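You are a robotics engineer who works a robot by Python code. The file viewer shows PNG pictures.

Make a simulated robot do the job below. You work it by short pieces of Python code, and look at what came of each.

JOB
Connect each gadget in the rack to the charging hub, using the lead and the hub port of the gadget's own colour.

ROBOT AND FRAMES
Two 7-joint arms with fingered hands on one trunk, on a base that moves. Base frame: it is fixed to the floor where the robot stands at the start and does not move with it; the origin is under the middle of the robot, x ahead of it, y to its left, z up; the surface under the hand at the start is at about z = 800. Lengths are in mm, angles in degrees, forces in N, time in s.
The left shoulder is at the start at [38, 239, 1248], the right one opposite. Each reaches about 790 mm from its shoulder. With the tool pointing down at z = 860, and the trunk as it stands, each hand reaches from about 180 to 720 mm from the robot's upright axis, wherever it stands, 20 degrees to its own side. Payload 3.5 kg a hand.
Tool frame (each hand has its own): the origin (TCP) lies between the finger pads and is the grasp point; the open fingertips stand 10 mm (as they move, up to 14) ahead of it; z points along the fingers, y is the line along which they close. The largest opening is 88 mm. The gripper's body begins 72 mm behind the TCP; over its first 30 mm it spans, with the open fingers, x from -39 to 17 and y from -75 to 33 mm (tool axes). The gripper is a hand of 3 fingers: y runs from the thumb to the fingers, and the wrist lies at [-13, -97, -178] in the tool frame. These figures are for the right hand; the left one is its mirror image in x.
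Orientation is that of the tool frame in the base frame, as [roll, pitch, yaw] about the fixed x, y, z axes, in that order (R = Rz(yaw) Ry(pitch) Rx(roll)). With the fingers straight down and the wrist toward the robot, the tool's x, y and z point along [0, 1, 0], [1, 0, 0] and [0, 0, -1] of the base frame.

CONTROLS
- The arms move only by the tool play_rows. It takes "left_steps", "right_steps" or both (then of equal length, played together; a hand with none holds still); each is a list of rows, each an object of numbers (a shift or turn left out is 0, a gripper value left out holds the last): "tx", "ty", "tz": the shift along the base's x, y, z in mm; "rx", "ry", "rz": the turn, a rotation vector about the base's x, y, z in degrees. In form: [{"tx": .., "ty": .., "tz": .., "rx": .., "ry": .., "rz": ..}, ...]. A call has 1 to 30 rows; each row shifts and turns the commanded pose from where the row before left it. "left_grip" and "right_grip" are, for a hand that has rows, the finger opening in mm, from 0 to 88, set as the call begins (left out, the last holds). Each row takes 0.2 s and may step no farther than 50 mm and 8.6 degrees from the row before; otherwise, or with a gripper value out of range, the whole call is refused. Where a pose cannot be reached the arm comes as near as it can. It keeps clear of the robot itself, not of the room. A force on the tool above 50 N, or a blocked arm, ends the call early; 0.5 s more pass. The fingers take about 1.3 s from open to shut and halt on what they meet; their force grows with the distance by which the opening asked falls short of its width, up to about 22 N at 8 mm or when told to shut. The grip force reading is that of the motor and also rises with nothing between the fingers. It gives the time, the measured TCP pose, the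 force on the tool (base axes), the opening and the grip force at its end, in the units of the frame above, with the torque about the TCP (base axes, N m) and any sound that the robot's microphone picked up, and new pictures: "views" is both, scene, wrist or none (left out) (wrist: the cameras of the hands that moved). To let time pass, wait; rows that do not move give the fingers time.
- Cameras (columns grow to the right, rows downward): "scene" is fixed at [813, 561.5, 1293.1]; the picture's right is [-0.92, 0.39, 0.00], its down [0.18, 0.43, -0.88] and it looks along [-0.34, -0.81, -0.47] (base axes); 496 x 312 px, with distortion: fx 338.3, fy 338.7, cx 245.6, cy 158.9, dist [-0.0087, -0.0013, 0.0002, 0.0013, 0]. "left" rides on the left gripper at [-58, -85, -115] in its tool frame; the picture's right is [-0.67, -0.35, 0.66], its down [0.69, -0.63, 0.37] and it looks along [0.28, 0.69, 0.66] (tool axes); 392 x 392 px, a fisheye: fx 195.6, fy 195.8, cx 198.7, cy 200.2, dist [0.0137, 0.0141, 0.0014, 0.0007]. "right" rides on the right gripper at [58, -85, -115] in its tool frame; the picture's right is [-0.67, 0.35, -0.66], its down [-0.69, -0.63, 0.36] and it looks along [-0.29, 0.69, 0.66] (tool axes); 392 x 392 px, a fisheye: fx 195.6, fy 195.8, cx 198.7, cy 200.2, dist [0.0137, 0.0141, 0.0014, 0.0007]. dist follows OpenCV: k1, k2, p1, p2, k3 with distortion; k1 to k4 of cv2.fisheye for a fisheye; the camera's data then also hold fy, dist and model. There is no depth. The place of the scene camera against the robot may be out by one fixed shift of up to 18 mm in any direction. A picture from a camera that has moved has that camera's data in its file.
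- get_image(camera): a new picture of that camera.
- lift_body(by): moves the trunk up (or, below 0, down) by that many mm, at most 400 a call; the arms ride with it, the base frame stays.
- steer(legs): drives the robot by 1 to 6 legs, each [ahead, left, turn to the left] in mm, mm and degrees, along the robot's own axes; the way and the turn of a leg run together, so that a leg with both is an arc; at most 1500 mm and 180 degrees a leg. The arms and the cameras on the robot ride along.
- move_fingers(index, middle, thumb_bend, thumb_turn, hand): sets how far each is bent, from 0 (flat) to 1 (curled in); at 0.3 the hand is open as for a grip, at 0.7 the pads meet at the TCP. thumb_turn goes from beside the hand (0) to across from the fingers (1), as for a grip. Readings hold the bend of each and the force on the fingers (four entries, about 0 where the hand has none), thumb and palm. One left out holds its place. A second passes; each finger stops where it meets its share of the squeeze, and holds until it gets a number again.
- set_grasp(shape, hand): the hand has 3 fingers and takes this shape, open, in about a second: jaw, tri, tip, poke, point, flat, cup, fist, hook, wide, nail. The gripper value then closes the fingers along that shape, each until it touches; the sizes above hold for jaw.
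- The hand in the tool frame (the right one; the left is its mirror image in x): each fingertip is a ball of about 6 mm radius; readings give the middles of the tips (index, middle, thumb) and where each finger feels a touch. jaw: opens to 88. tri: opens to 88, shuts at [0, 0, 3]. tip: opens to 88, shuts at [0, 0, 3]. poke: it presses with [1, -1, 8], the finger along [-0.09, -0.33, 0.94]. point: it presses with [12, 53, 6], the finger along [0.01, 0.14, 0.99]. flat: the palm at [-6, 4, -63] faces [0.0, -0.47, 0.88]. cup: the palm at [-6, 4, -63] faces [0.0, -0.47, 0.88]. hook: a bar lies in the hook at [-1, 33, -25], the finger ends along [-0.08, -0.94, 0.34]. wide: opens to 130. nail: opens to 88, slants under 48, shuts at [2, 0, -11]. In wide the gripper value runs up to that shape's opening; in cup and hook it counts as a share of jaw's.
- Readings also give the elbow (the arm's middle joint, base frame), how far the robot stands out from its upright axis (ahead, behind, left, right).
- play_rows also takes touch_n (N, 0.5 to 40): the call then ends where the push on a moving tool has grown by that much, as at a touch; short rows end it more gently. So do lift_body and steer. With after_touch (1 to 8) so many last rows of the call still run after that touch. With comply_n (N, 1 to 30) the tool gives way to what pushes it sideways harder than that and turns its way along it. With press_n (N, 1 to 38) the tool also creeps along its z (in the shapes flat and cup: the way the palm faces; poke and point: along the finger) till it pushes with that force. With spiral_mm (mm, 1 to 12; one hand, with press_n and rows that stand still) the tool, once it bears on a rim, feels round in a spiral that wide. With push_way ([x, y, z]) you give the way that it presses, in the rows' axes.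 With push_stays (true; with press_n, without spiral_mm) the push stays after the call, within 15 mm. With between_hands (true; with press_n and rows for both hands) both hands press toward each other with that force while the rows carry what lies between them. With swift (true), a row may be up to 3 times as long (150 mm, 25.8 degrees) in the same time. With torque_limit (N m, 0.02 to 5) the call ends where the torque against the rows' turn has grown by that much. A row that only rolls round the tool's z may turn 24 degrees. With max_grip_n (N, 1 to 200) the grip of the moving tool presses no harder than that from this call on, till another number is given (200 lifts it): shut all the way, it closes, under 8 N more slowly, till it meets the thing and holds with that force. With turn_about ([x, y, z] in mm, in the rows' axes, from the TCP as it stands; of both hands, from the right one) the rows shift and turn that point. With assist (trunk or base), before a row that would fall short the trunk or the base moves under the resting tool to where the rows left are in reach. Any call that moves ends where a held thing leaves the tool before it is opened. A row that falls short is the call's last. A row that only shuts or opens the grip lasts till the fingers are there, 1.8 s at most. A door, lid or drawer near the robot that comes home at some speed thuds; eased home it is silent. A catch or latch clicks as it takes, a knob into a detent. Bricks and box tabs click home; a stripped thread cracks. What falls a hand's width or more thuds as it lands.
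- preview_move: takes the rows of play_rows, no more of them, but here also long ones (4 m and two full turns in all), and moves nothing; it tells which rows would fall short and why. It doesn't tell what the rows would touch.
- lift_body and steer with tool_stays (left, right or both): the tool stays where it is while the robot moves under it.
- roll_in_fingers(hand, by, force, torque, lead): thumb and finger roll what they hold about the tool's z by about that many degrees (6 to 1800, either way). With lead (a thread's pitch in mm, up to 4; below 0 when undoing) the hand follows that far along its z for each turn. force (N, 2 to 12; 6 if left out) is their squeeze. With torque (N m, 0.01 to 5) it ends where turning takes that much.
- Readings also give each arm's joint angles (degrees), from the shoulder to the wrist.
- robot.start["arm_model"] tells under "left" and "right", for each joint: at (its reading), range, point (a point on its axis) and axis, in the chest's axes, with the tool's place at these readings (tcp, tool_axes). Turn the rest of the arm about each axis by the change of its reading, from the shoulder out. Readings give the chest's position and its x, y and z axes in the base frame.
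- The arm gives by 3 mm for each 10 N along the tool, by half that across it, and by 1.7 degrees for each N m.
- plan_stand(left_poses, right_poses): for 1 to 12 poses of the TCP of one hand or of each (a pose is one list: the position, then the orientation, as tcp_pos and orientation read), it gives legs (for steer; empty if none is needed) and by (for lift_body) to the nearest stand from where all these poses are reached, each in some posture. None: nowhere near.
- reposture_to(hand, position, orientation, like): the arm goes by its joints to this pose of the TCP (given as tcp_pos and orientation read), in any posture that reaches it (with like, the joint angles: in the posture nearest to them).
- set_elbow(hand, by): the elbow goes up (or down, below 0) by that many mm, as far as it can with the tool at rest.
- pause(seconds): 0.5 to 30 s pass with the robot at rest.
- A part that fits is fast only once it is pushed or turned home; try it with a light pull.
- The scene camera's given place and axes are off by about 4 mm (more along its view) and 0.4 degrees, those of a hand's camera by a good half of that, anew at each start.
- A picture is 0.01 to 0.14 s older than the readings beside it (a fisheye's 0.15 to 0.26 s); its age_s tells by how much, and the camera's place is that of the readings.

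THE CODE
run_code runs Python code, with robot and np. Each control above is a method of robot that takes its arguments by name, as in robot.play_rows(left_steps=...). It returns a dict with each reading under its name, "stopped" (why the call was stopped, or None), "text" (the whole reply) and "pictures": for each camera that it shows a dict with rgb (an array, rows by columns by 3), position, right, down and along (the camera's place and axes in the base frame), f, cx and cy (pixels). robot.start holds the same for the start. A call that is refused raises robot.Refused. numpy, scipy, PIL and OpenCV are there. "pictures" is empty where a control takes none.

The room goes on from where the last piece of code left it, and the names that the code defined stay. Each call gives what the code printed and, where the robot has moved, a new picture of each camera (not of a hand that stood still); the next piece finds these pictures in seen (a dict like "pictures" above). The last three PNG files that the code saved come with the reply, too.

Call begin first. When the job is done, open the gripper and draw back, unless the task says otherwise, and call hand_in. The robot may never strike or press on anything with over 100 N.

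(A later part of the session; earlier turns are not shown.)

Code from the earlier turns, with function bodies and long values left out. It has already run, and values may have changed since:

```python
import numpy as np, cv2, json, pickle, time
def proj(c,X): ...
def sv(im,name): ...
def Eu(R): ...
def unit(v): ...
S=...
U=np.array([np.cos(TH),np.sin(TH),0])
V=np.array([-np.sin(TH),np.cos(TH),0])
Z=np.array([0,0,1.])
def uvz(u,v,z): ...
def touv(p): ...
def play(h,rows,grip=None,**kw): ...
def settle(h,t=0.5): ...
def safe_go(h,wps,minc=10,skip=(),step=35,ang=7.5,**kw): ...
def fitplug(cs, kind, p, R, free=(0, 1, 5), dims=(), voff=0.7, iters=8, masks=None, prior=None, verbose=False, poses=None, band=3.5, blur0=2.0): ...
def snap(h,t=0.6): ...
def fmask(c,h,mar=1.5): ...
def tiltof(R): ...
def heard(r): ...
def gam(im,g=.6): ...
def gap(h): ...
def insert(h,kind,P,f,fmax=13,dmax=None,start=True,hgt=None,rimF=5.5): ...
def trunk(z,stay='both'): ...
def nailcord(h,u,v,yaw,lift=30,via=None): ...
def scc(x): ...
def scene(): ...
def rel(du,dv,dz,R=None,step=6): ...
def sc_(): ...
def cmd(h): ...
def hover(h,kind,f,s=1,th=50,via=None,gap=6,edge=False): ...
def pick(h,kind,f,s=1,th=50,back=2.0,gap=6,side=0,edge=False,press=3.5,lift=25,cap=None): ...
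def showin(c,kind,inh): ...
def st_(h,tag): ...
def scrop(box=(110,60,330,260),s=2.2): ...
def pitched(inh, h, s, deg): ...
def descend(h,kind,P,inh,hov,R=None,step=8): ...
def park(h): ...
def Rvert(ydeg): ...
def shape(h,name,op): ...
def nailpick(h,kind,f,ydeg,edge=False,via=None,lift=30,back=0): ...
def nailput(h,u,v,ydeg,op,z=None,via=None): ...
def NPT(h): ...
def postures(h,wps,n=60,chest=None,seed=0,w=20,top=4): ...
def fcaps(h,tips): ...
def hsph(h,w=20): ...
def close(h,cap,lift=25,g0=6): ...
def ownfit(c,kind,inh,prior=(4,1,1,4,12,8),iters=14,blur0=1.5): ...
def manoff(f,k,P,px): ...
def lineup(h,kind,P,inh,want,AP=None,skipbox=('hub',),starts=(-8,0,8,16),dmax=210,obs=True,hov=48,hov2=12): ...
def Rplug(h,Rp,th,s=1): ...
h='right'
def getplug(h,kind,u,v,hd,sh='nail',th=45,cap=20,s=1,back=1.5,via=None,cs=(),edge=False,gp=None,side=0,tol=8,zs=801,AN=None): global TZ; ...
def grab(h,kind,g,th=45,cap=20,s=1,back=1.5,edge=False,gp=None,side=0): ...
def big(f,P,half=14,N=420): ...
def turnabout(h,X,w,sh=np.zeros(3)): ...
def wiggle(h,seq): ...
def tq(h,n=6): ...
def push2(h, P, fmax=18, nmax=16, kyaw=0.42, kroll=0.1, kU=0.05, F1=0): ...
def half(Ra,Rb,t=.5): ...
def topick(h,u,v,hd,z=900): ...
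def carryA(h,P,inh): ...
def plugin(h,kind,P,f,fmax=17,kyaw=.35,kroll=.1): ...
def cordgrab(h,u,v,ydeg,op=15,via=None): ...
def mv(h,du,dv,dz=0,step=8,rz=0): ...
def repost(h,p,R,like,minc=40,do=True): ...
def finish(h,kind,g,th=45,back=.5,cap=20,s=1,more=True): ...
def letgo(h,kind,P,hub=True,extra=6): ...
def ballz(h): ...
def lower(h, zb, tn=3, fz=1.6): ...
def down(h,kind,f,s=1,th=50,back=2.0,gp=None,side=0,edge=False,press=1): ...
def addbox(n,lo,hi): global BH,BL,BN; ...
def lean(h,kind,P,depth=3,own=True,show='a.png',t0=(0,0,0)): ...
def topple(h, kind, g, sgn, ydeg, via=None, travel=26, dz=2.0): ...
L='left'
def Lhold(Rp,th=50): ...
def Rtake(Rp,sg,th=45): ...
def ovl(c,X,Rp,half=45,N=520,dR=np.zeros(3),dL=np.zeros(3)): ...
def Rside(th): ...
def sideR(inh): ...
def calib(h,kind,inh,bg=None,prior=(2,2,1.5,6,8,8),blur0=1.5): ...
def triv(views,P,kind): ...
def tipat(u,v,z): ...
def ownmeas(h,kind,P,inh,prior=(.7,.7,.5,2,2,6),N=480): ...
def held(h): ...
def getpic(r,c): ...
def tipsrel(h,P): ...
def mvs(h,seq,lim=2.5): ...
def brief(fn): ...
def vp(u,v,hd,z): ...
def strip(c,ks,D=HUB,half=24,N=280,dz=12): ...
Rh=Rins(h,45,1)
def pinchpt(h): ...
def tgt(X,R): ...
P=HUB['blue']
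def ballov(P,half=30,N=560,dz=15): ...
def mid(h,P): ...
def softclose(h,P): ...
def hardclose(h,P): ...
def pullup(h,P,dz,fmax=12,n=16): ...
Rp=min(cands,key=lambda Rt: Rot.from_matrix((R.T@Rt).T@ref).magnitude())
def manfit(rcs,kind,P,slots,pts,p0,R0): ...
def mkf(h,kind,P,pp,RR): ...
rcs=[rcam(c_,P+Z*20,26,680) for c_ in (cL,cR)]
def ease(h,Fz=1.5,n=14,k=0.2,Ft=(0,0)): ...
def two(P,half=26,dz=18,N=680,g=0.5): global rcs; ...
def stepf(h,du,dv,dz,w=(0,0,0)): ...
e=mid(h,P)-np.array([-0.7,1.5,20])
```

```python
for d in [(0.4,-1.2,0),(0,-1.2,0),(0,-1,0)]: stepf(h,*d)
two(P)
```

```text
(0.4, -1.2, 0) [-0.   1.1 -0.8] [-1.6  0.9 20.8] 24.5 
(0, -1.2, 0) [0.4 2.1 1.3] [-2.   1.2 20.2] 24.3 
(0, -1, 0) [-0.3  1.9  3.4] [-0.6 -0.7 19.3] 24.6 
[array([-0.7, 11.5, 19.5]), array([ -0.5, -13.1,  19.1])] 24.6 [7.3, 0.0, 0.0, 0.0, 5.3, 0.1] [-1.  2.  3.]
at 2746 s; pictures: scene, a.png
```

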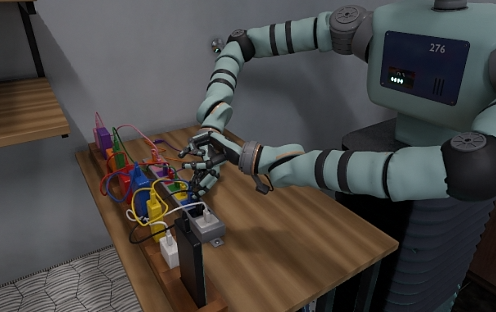

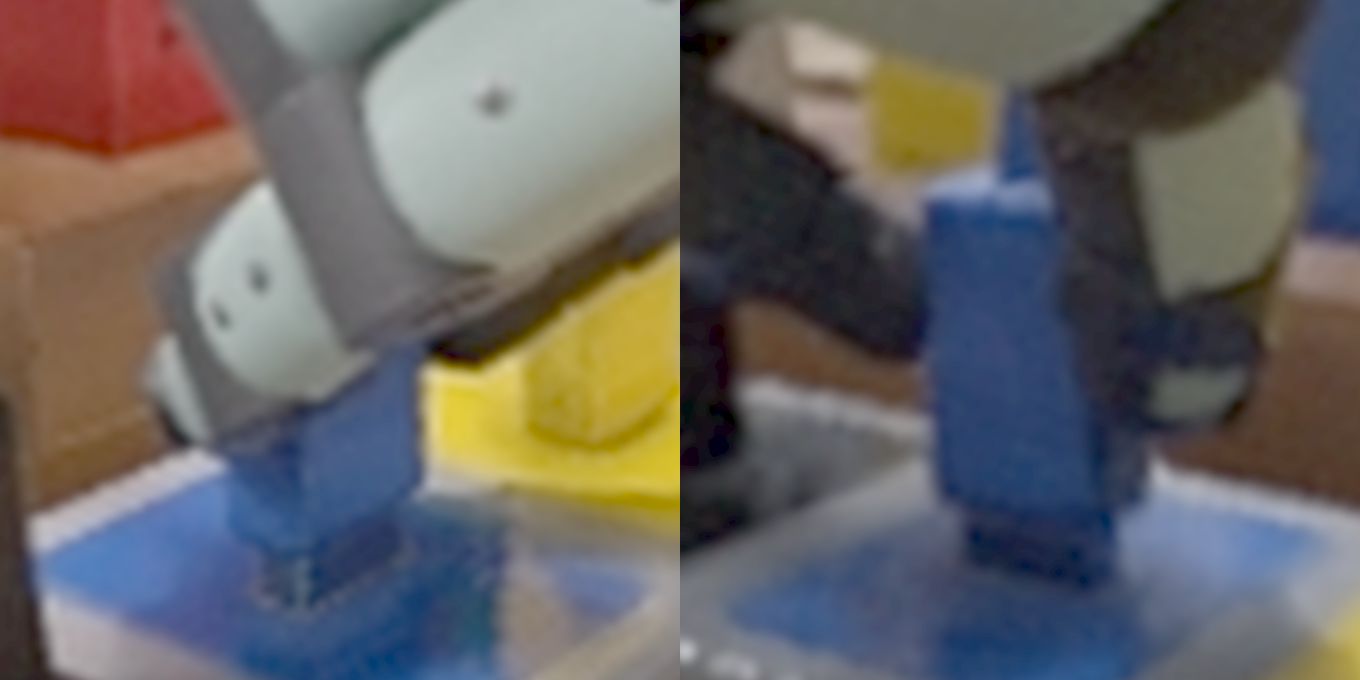

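```python
hardclose(h,P)
S.F0=np.zeros(3)
ok=push2(h,P,fmax=15,nmax=11,kyaw=0.1,kroll=0.05,kU=0.04,F1=2)
print(ok)
two(P)
```

```text
hard [array([-2.4,  2.8, 17.5]), array([-1.9, -7.7, 20. ])] 10.5 [0.0, 0.1, 0.1, 0.0, 0.0, 0.1] [-0.2  0.3 -0.4]
1:-0(-1,-0)T10,w-12
False
[array([-5.4, -8. , 18. ]), array([ 0.3,  1.5, 25.1])] -9.5 [0.1, 0.0, 0.1, 0.1, 0.0, 0.0] [-0.4 -0.8  0.3]
at 2749 s; pictures: scene, right, a.png
```

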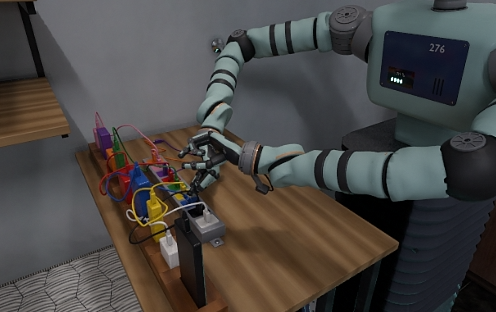

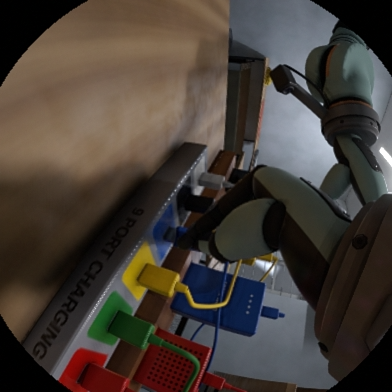

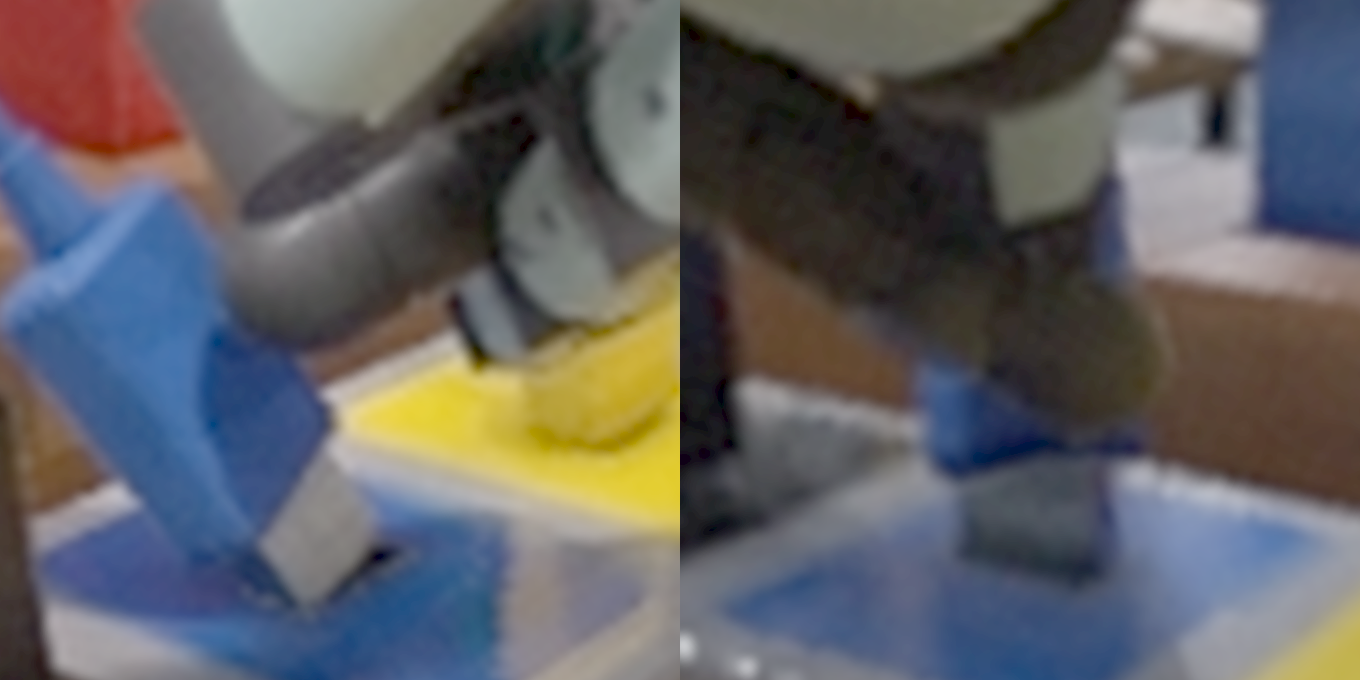

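```python
mv(h,-10,0,3,step=3); mv(h,-12,0,6,step=5)
play(h,[{}]*6,grip=26,max_grip_n=7)
two(P,half=34,dz=18)
```

```text
[array([-24.5,  18.3,  25.7]), array([-26.2, -20.1,  27.8])] 38.4 [0.0, 0.0, 0.0, 0.0, 0.1, 0.0] [-0.7 -0.2  0. ]
at 2756 s; pictures: scene, right, a.png
```

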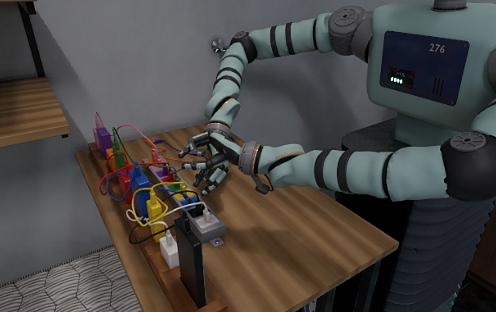

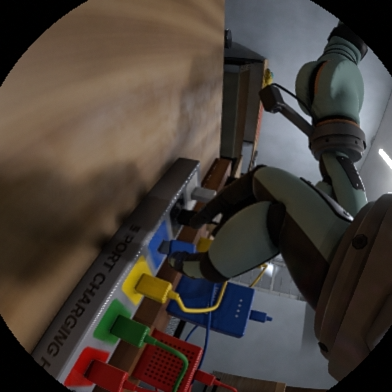

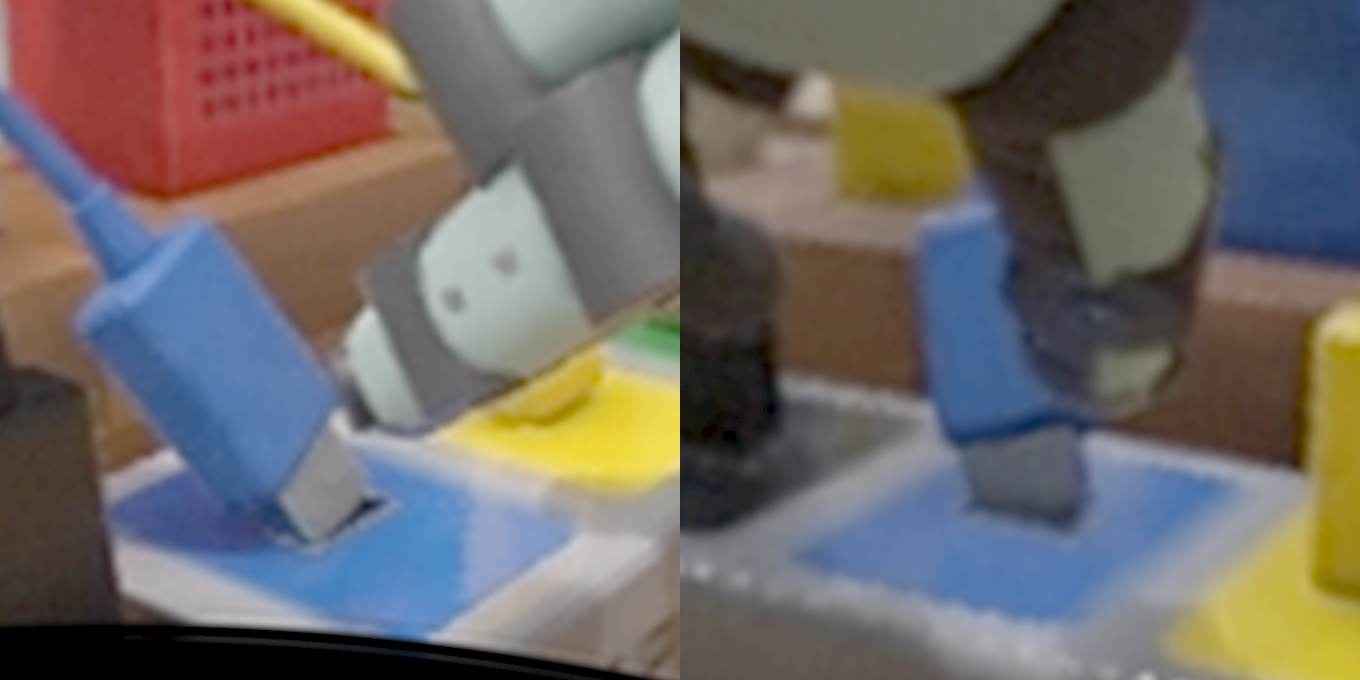

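```python
pts=[(0,'top',-1,1,(120,314)),(0,'top',-1,-1,(212,222)),(0,'body',-1,-1,(335,405)),(0,'body',-1,1,(273,497)),(0,'top',1,1,(78,324)),(0,'body',1,1,(226,512)),
     (0,'tip',-1,-1,(368,490)),(0,'tip',-1,1,(314,548)),
     (1,'top',-1,1,(242,238)),(1,'body',-1,1,(270,440)),(1,'tip',-1,-1,(398,520))]
pp,RR,e=manfit(rcs,'A',P,[(338,525),(346,512)],pts,P+Z*19+U*10+V*4,Rp)
cs=[snap(L,0),snap(h,0)]
g=fitplug(cs,'A',pp,RR,free=range(6),masks=[fmask(c_,h,0.3) for c_ in cs],voff=[1.3,0.7],iters=12,prior=(2,2,2,5,5,5))
print(touv(g['p']-P).round(1),tiltof(g['R']).round(1),g['off'],g['sd'])
print('axis',touv(-g['R'][:,0]).round(2),'wide',touv(g['R'][:,1]).round(2), 'manual',touv(pp-P).round(1),touv(-RR[:,0]).round(2),touv(RR[:,1]).round(2))
sv(gam(cv2.resize(g['im'],None,fx=2,fy=2)),'b.png')
```

```text
rms px 7.32583032204122 x [  0.    3.5  -1.8 -23.5  22.8   2.6] offs [array([-2., 23.]), array([6., 5.])]
e [ 1.8 -1.4 -1.6] tilt [-23.5  22.8   2.6]
[11.1  7.6 16. ] [-21.4  26.6   7.3] [[ 0.4   0.77]
 [ 0.07 -0.23]] [0.6  0.65 0.9  1.48 0.95 0.74]
axis [0.41 0.38 0.83] wide [ 0.2  -0.92  0.32] manual [10.   7.5 17.2] [0.37 0.4  0.84] [ 0.12 -0.92  0.38]
at 2756 s; pictures: b.png
```

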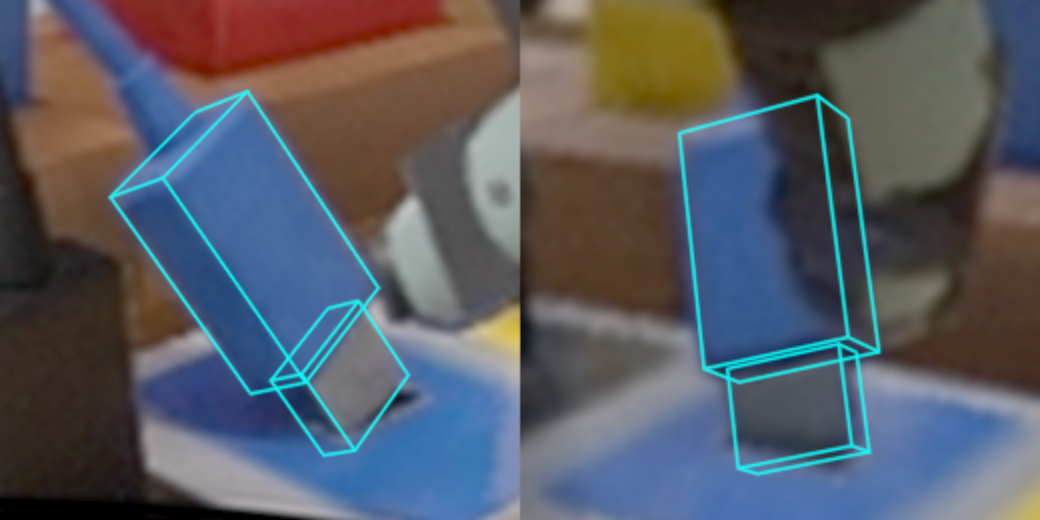

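```python
ax=unit(-(g['R'][:,0]+RR[:,0])); ctr=(g['p']+pp)/2
Xc=ctr+ax*24; print(touv(Xc-P))
play(h,[{}]*4,grip=12)
zt=Rh[:,2]
print(safe_go(h,[(tgt(P+uvz(-22,8,45),Rh),Rh),(tgt(Xc-zt*20,Rh),Rh)],minc=5,step=5))
two(P+U*10+V*8,half=30,dz=25)
ims=[]
for rc in rcs:
    im=rc['rgb'].copy()
    for s_ in (12.4,21.4,24,30):
        uv=proj(rc,ctr+ax*s_); cv2.drawMarker(im,(int(uv[0]),int(uv[1])),(255,255,0),0,11)
    uv=proj(rc,P); cv2.drawMarker(im,(int(uv[0]),int(uv[1])),(255,0,255),0,11)
    ims.append(im)
sv(np.hstack(ims),'a.png')
```

```text
[19.93 16.82 36.63]
True
[array([-5.4, 20.6, 49.1]), array([-4.9, -3.6, 50.8])] 24.2 [0.0, 0.0, 0.0, 0.1, 0.0, 0.0] [0.3 1.  0.5]
at 2761 s; pictures: scene, right, a.png
```

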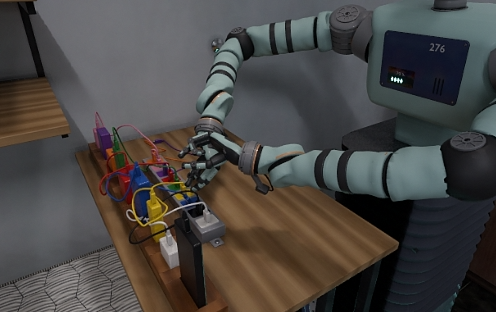

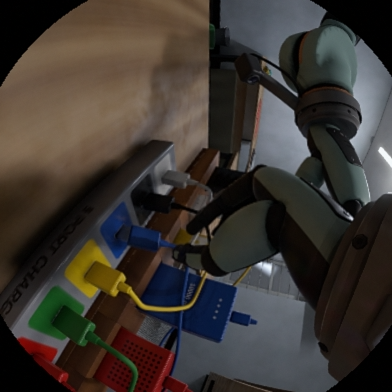

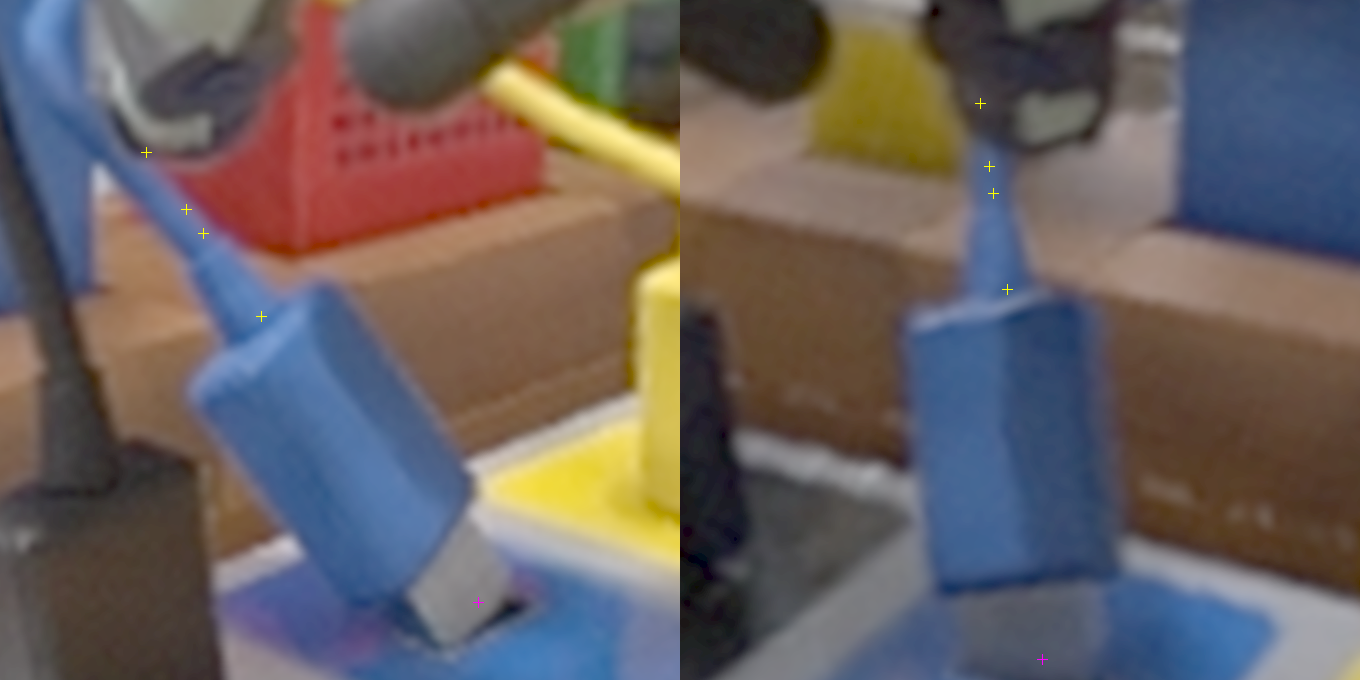

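```python
print(safe_go(h,[(tgt(Xc+U*2+Z*0.3,Rh),Rh)],minc=5,step=4,touch_n=3))
settle(h,0.6); print(tipsrel(h,P),S.r[h+'_finger forces'])
e=mid(h,P)-touv(Xc+U*2+Z*0.3-P); mv(h,-e[0],-e[1],-e[2])
two(P+U*10+V*8,half=30,dz=25)
```

```text
True
[array([21.9, 28.5, 36.1]), array([22.4,  4.3, 37.8])] [0.1, 0.0, 0.1, 0.0, 0.1, 0.1]
[array([10.8, 21.9, 36.8]), array([11.3, -2.3, 38.5])] 24.2 [0.0, 0.0, 0.1, 0.0, 0.0, 0.1] [-0.3  0.4  0.4]
at 2764 s; pictures: scene, right, a.png
```

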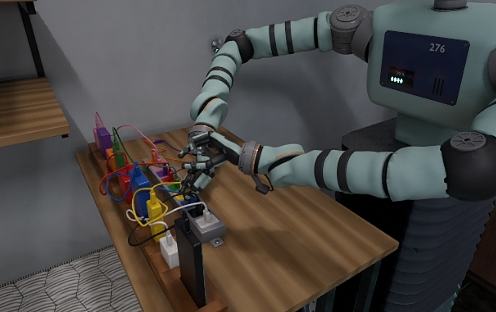

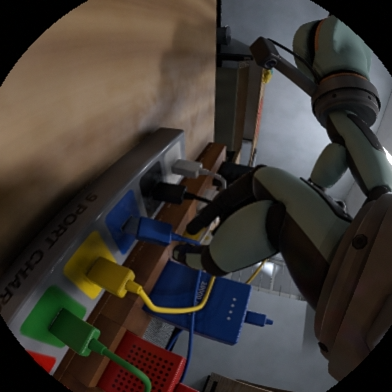

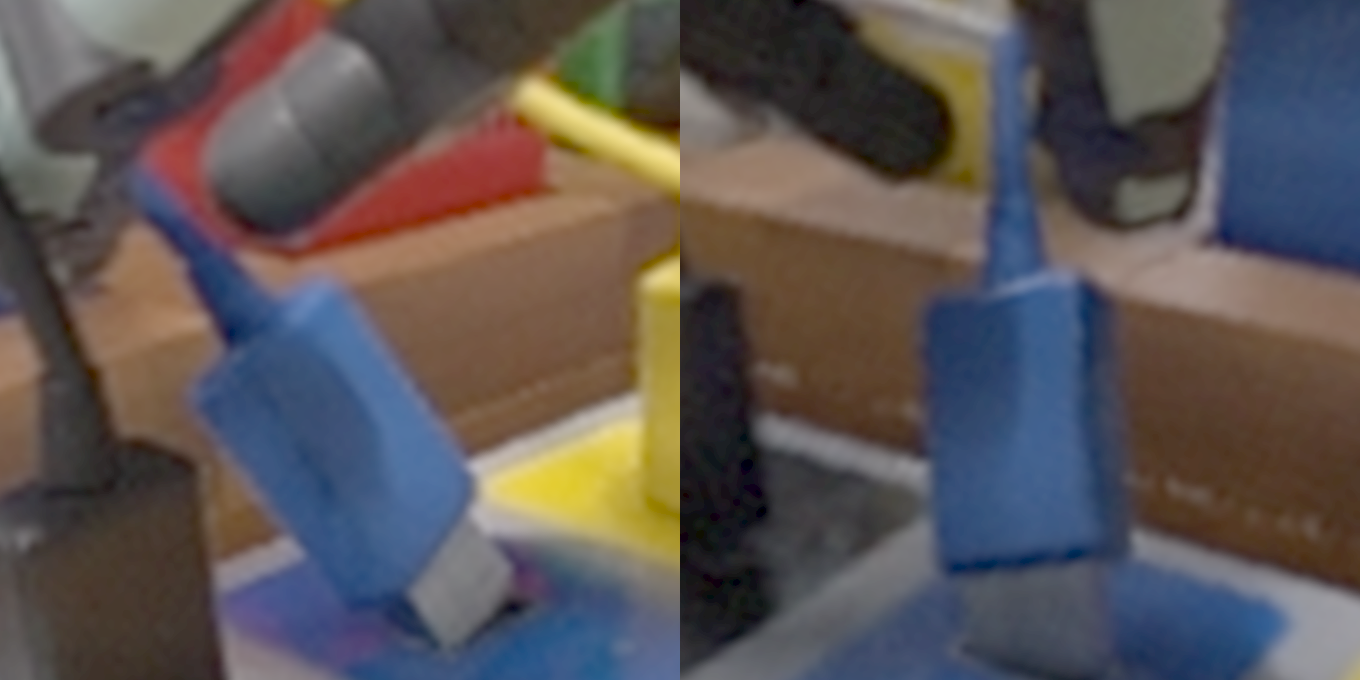

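```python
mv(h,2.6,0.8,-0.5); settle(h,0.5)
r=play(h,[{}]*1,grip=0,max_grip_n=5); settle(h,0.8)
two(P,half=34,dz=25)
```

```text
[array([25.5, 26.1, 35.1]), array([25.6, 14.1, 36.5])] 12.0 [0.1, 0.0, 0.0, 0.0, 0.1, 0.0] [-0.1  0.7 -0.5]
at 2768 s; pictures: scene, right, a.png
```

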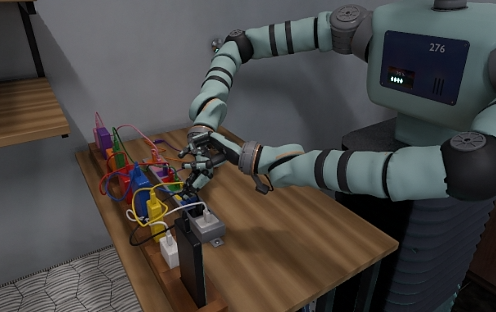

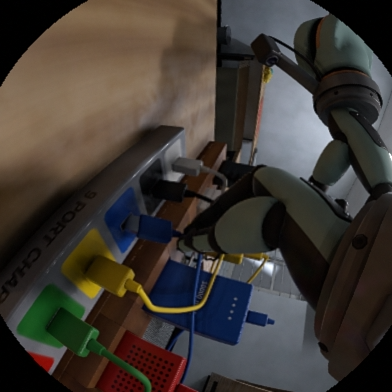

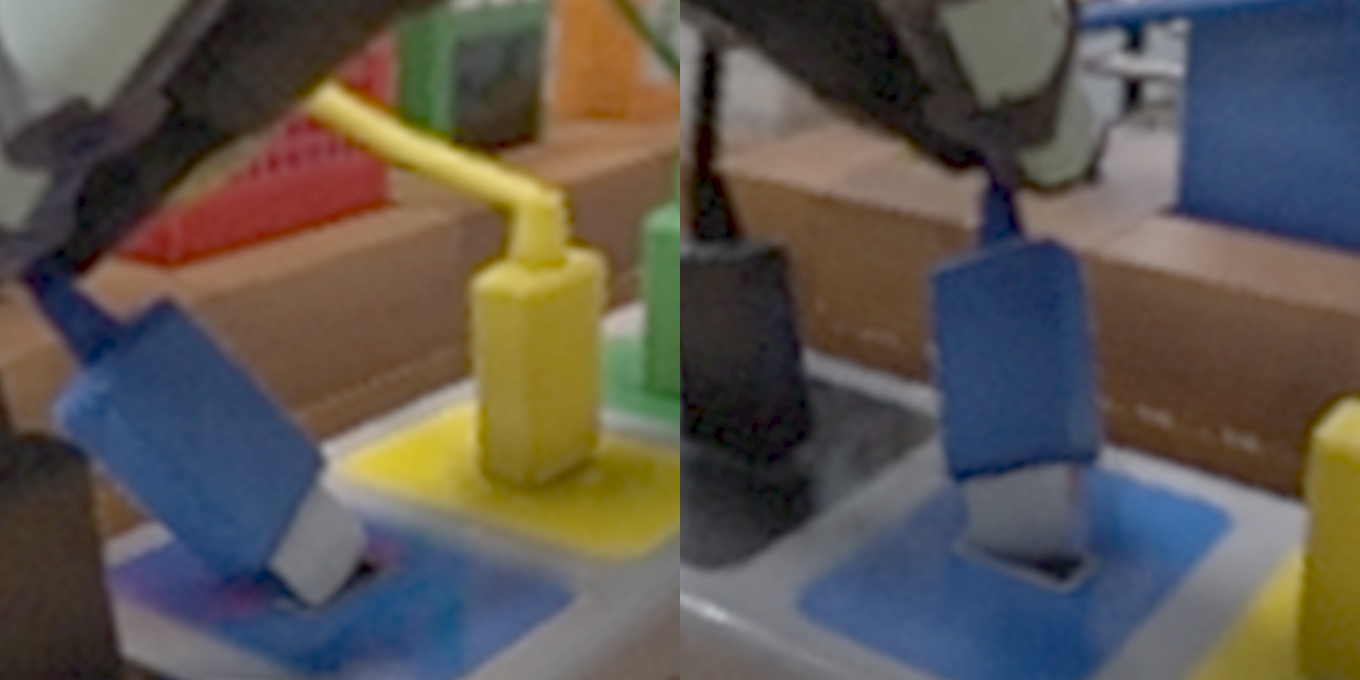

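```python
settle(h,1.0)
two(P+U*12+V*10,half=30,dz=28)
```

```text
[array([13.5, 16. , 35.1]), array([13.6,  4. , 36.5])] 12.0 [0.0, 0.0, 0.1, 0.0, 0.0, 0.0] [ 0.1 -0.4 -0.4]
at 2770 s; pictures: scene, a.png
```

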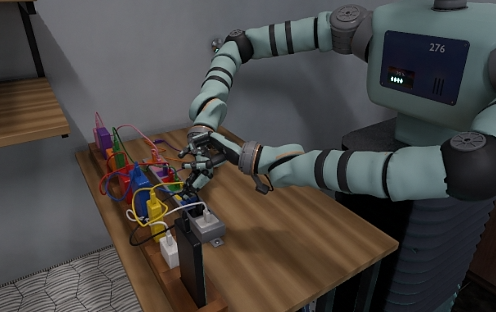

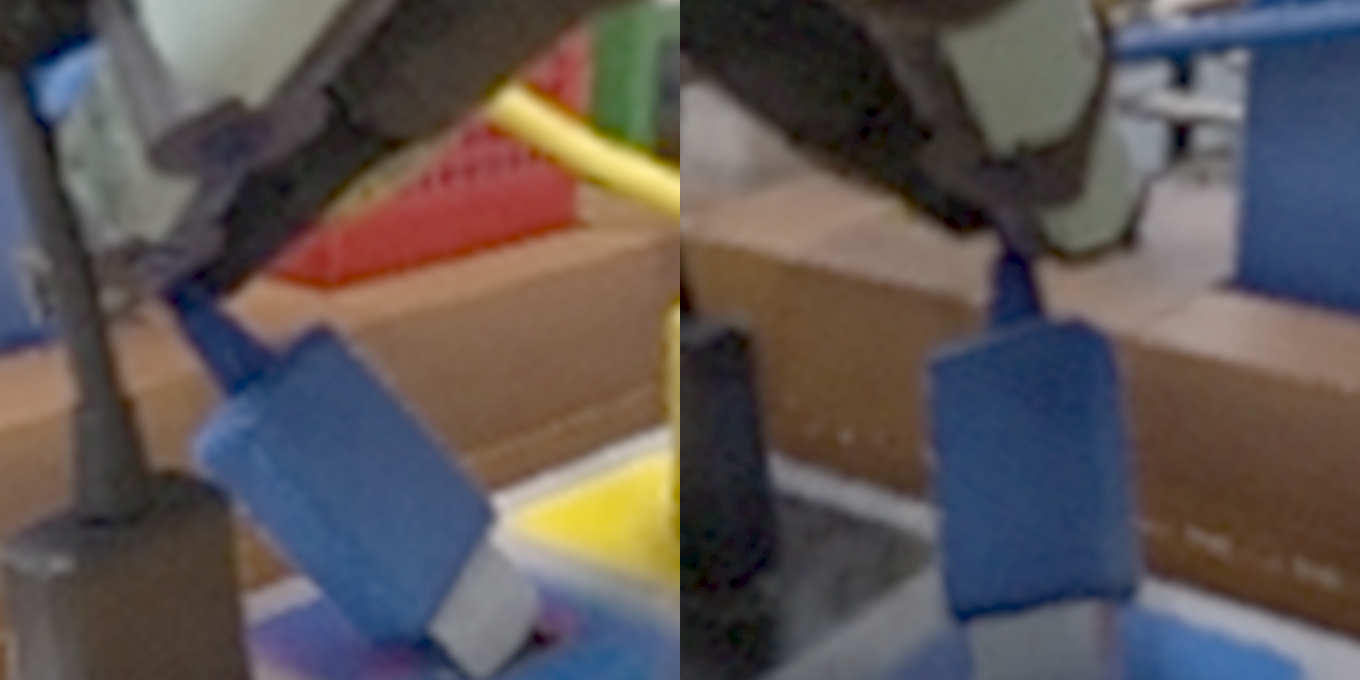

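```python
for d in [(-3,-1.5,0.7),(-3,-1.5,0.7),(-3,-2,0.7)]: stepf(h,*d)
two(P+U*12+V*10,half=34,dz=22)
```

```text
(-3, -1.5, 0.7) [0.1 0.3 0.3] [22.6 19.8 36.8] 12.0 
(-3, -1.5, 0.7) [0.3 0.4 0.9] [18.4 18.5 37.2] 12.0 
(-3, -2, 0.7) [0.5 1.4 2. ] [18.4 15.1 37.5] 10.8 
[array([ 5.9, 10.6, 36.8]), array([ 6. , -0.3, 38.2])] 10.9 [0.0, 0.1, 0.0, 0.0, 0.5, 0.0] [0.8 1.3 2.2]
at 2773 s; pictures: scene, right, a.png
```

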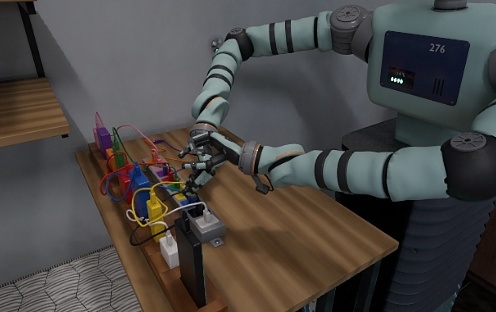

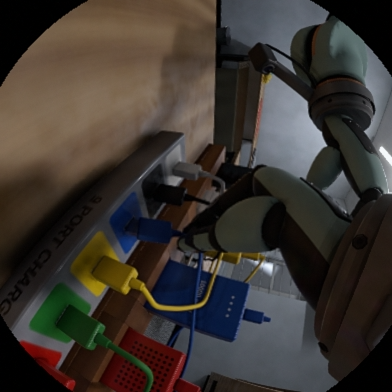

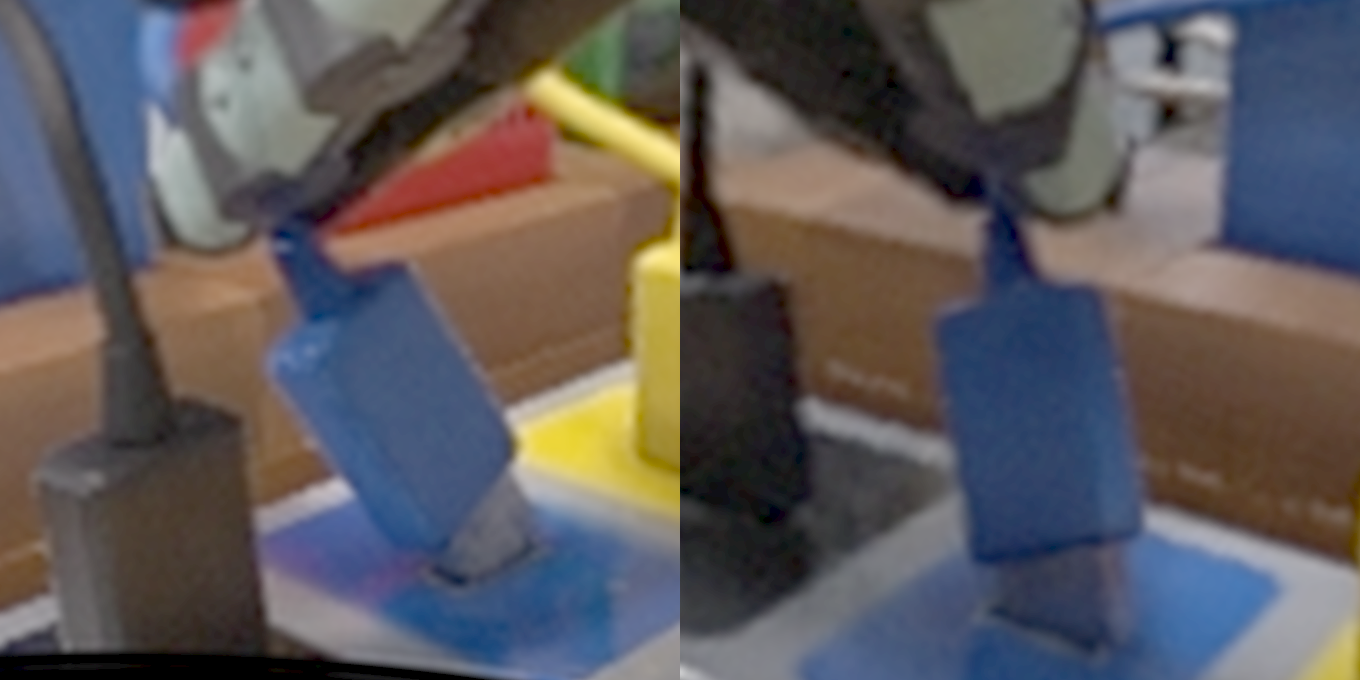

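```python
for i in range(3):
    Fz=touv(S.r[h+'_ft_force'])[2]
    stepf(h,-2.8,-2.5,float(np.round(np.clip(0.8+(Fz-1.6)*0.4,-0.5,1.6),1)))
two(P,half=34,dz=22)
```

```text
(-2.8, -2.5, 1.0) [1.5 1.9 3.6] [14.6 13.8 40.2] 10.9 
(-2.8, -2.5, 1.6) [1.5 2.6 3.5] [11.4 11.4 41. ] 10.9 
(-2.8, -2.5, 1.6) [1.3 1.6 4. ] [ 7.8  9.  42.8] 10.9 
[array([ 7.7, 14.5, 42.1]), array([ 7.8,  3.6, 43.6])] 10.9 [0.0, 0.0, 0.0, 0.1, 0.4, 0.1] [0.8 2.  4.4]
at 2776 s; pictures: scene, right, a.png
```

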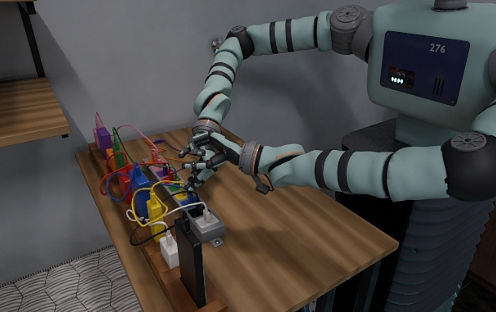

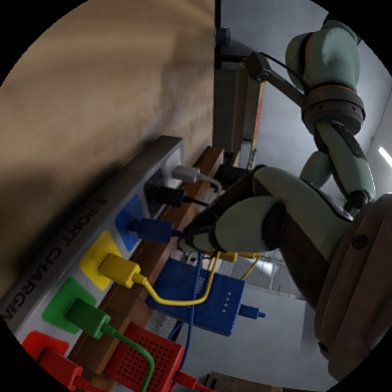

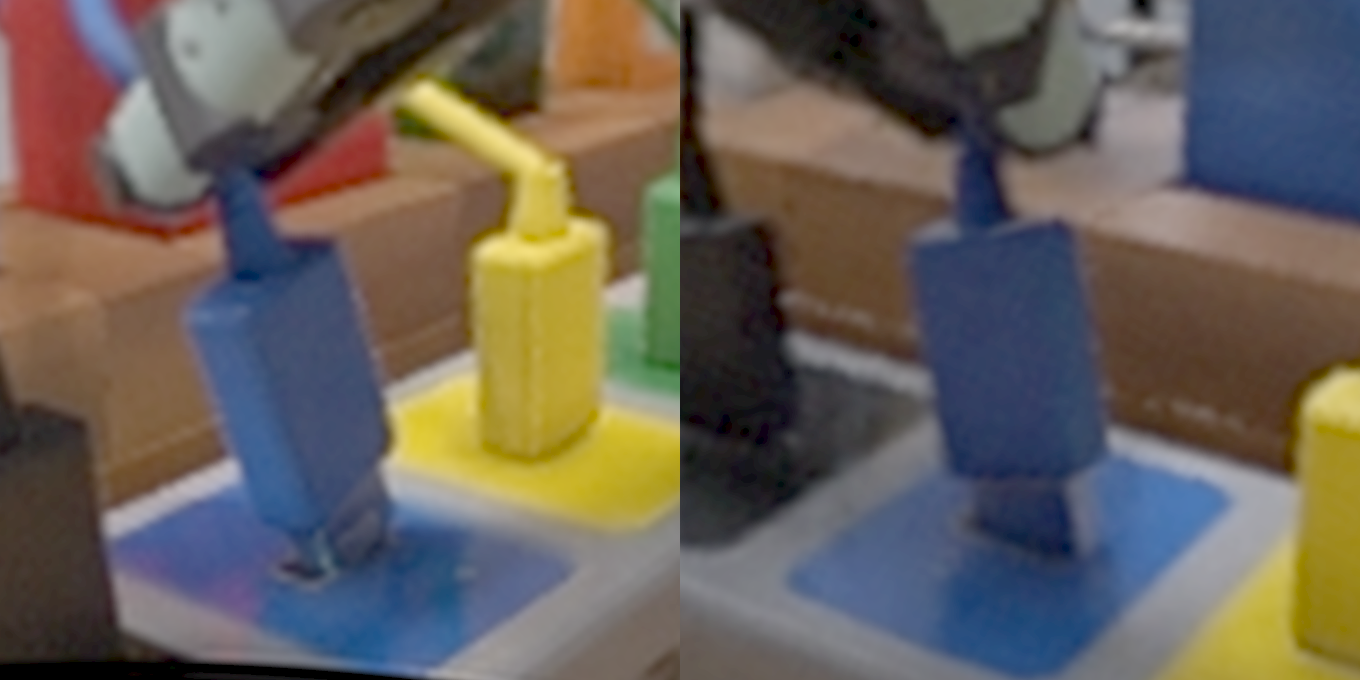

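```python
for i in range(4):
    Fz=touv(S.r[h+'_ft_force'])[2]
    stepf(h,-1.0,-2.2,float(np.round(np.clip((Fz-3.5)*0.4,-0.8,1.0),1)))
two(P,half=34,dz=22)
```

```text
(-1.0, -2.2, 0.4) [0.2 2.3 4.9] [ 6.6  6.6 44.3] 10.9 
(-1.0, -2.2, 0.6) [0.5 1.8 5.1] [ 6.6  4.6 43.6] 10.9 
(-1.0, -2.2, 0.6) [0.9 1.8 5. ] [ 5.2  1.5 45.2] 10.9 
(-1.0, -2.2, 0.6) [0.2 0.9 4.8] [ 2.5 -0.1 45.5] 10.9 
[array([ 2.4,  5.3, 44.8]), array([ 2.6, -5.6, 46.2])] 10.9 [0.1, 0.0, 0.0, 0.0, 0.3, 0.0] [0.5 1.2 4.9]
at 2781 s; pictures: scene, right, a.png
```

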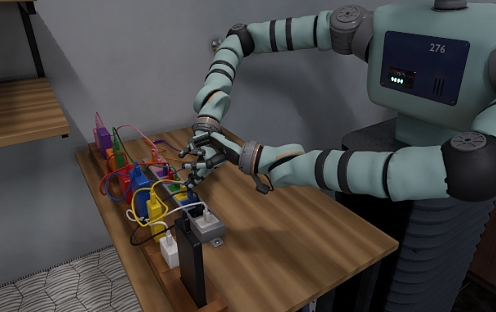

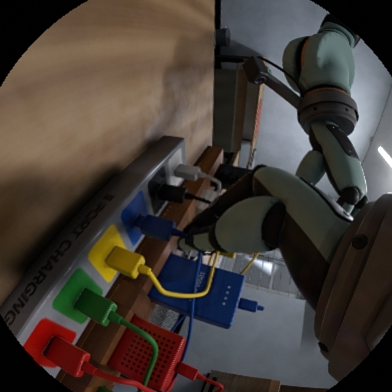

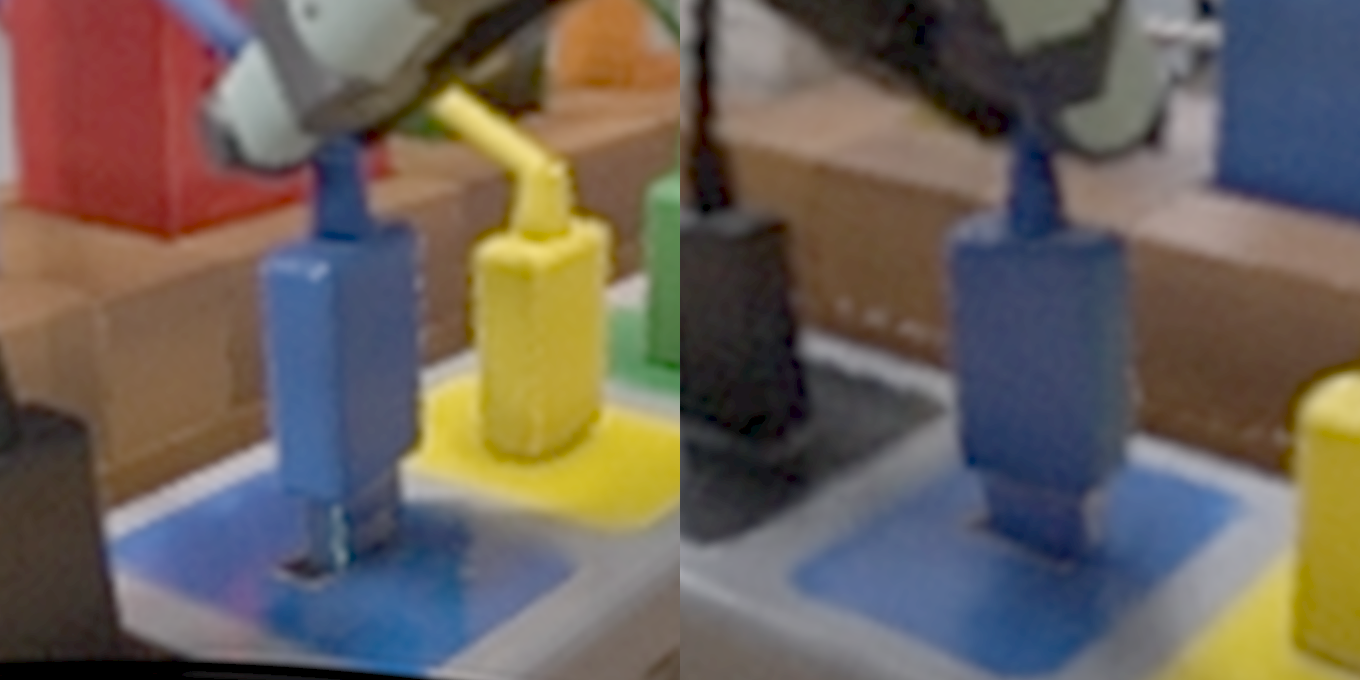

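```python
for i in range(4):
    Fz=touv(S.r[h+'_ft_force'])[2]
    stepf(h,0,-2.0,float(np.round(np.clip((Fz-3.0)*0.4-0.2,-0.8,0.7),1)))
two(P,half=26,dz=18)
```

```text
(0, -2.0, 0.6) [-0.1  1.2  4.8] [ 4.7 -2.6 45.5] 10.9 
(0, -2.0, 0.5) [0.4 0.3 4.5] [ 4.4 -4.6 46.2] 10.9 
(0, -2.0, 0.4) [0.4 0.5 2.8] [ 3.2 -6.6 46.4] 10.9 
(0, -2.0, -0.3) [ 0.1 -0.   2.9] [ 2.8 -8.2 45.9] 10.9 
[array([ 2.7, -2.7, 45.2]), array([  2.8, -13.6,  46.6])] 10.9 [0.0, 0.0, 0.0, 0.0, 0.0, 0.0] [0.2 0.4 3.4]
at 2785 s; pictures: scene, right, a.png
```

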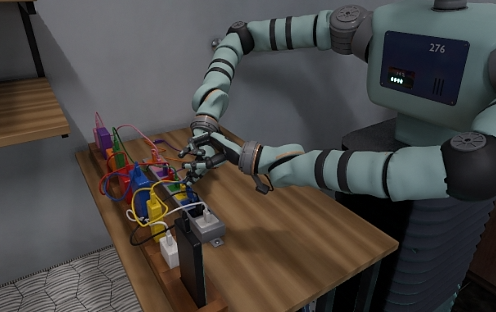

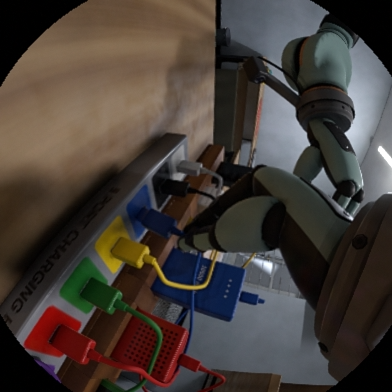

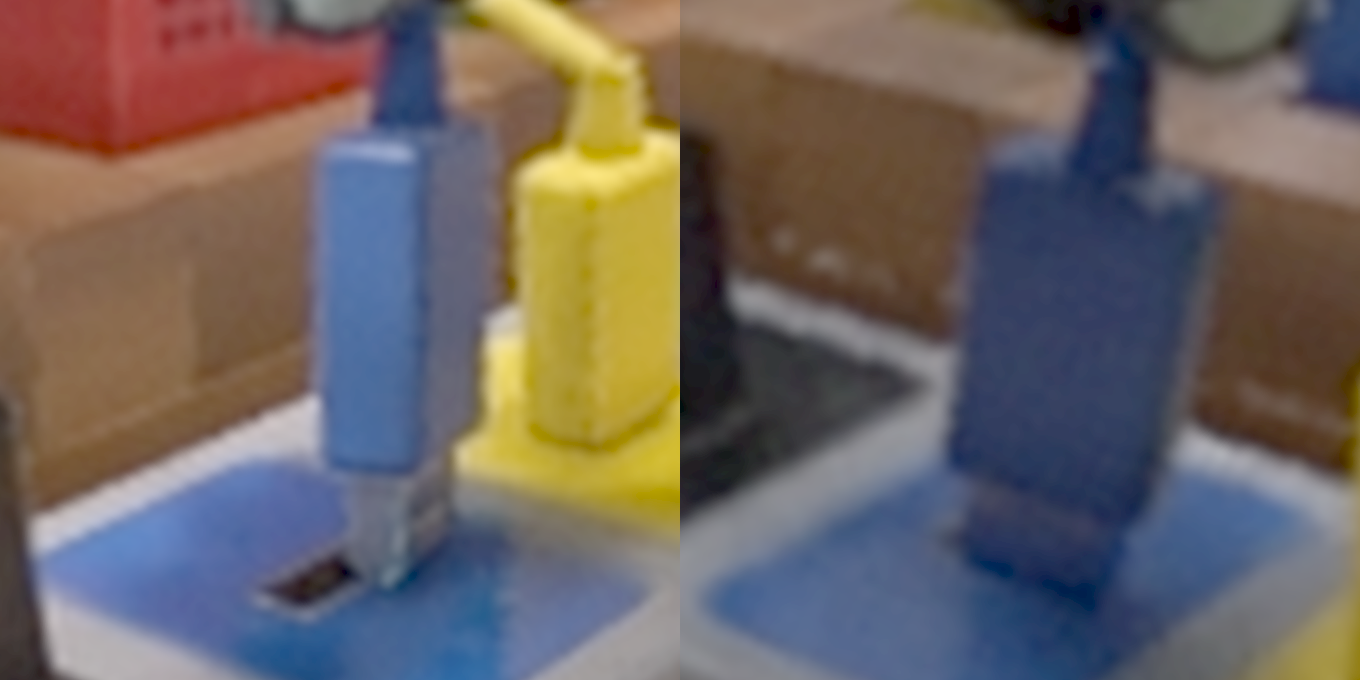

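```python
for d in [(0,4,0.5),(0,5,1),(0,4,2),(-3,2,1)]: stepf(h,*d)
two(P,half=40,dz=18)
```

```text
(0, 4, 0.5) [-0.1  0.2 -0.1] [ 3.8 -5.8 46.2] 12.7 
(0, 5, 1) [-0.5 -0.3  0.3] [ 3.4 -0.4 47.1] 12.7 
(0, 4, 2) [ 0.5  0.  -0.9] [ 4.9  3.4 48.3] 12.7 
(-3, 2, 1) [ 0.2 -0.1  0.6] [ 0.3  5.6 51.3] 12.7 
[array([ 0.4, 11.8, 50.2]), array([ 0.2, -0.9, 52.4])] 12.7 [0.1, 0.0, 0.0, 0.1, 0.1, 0.1] [-0.5  0.5  0. ]
at 2789 s; pictures: scene, right, a.png
```

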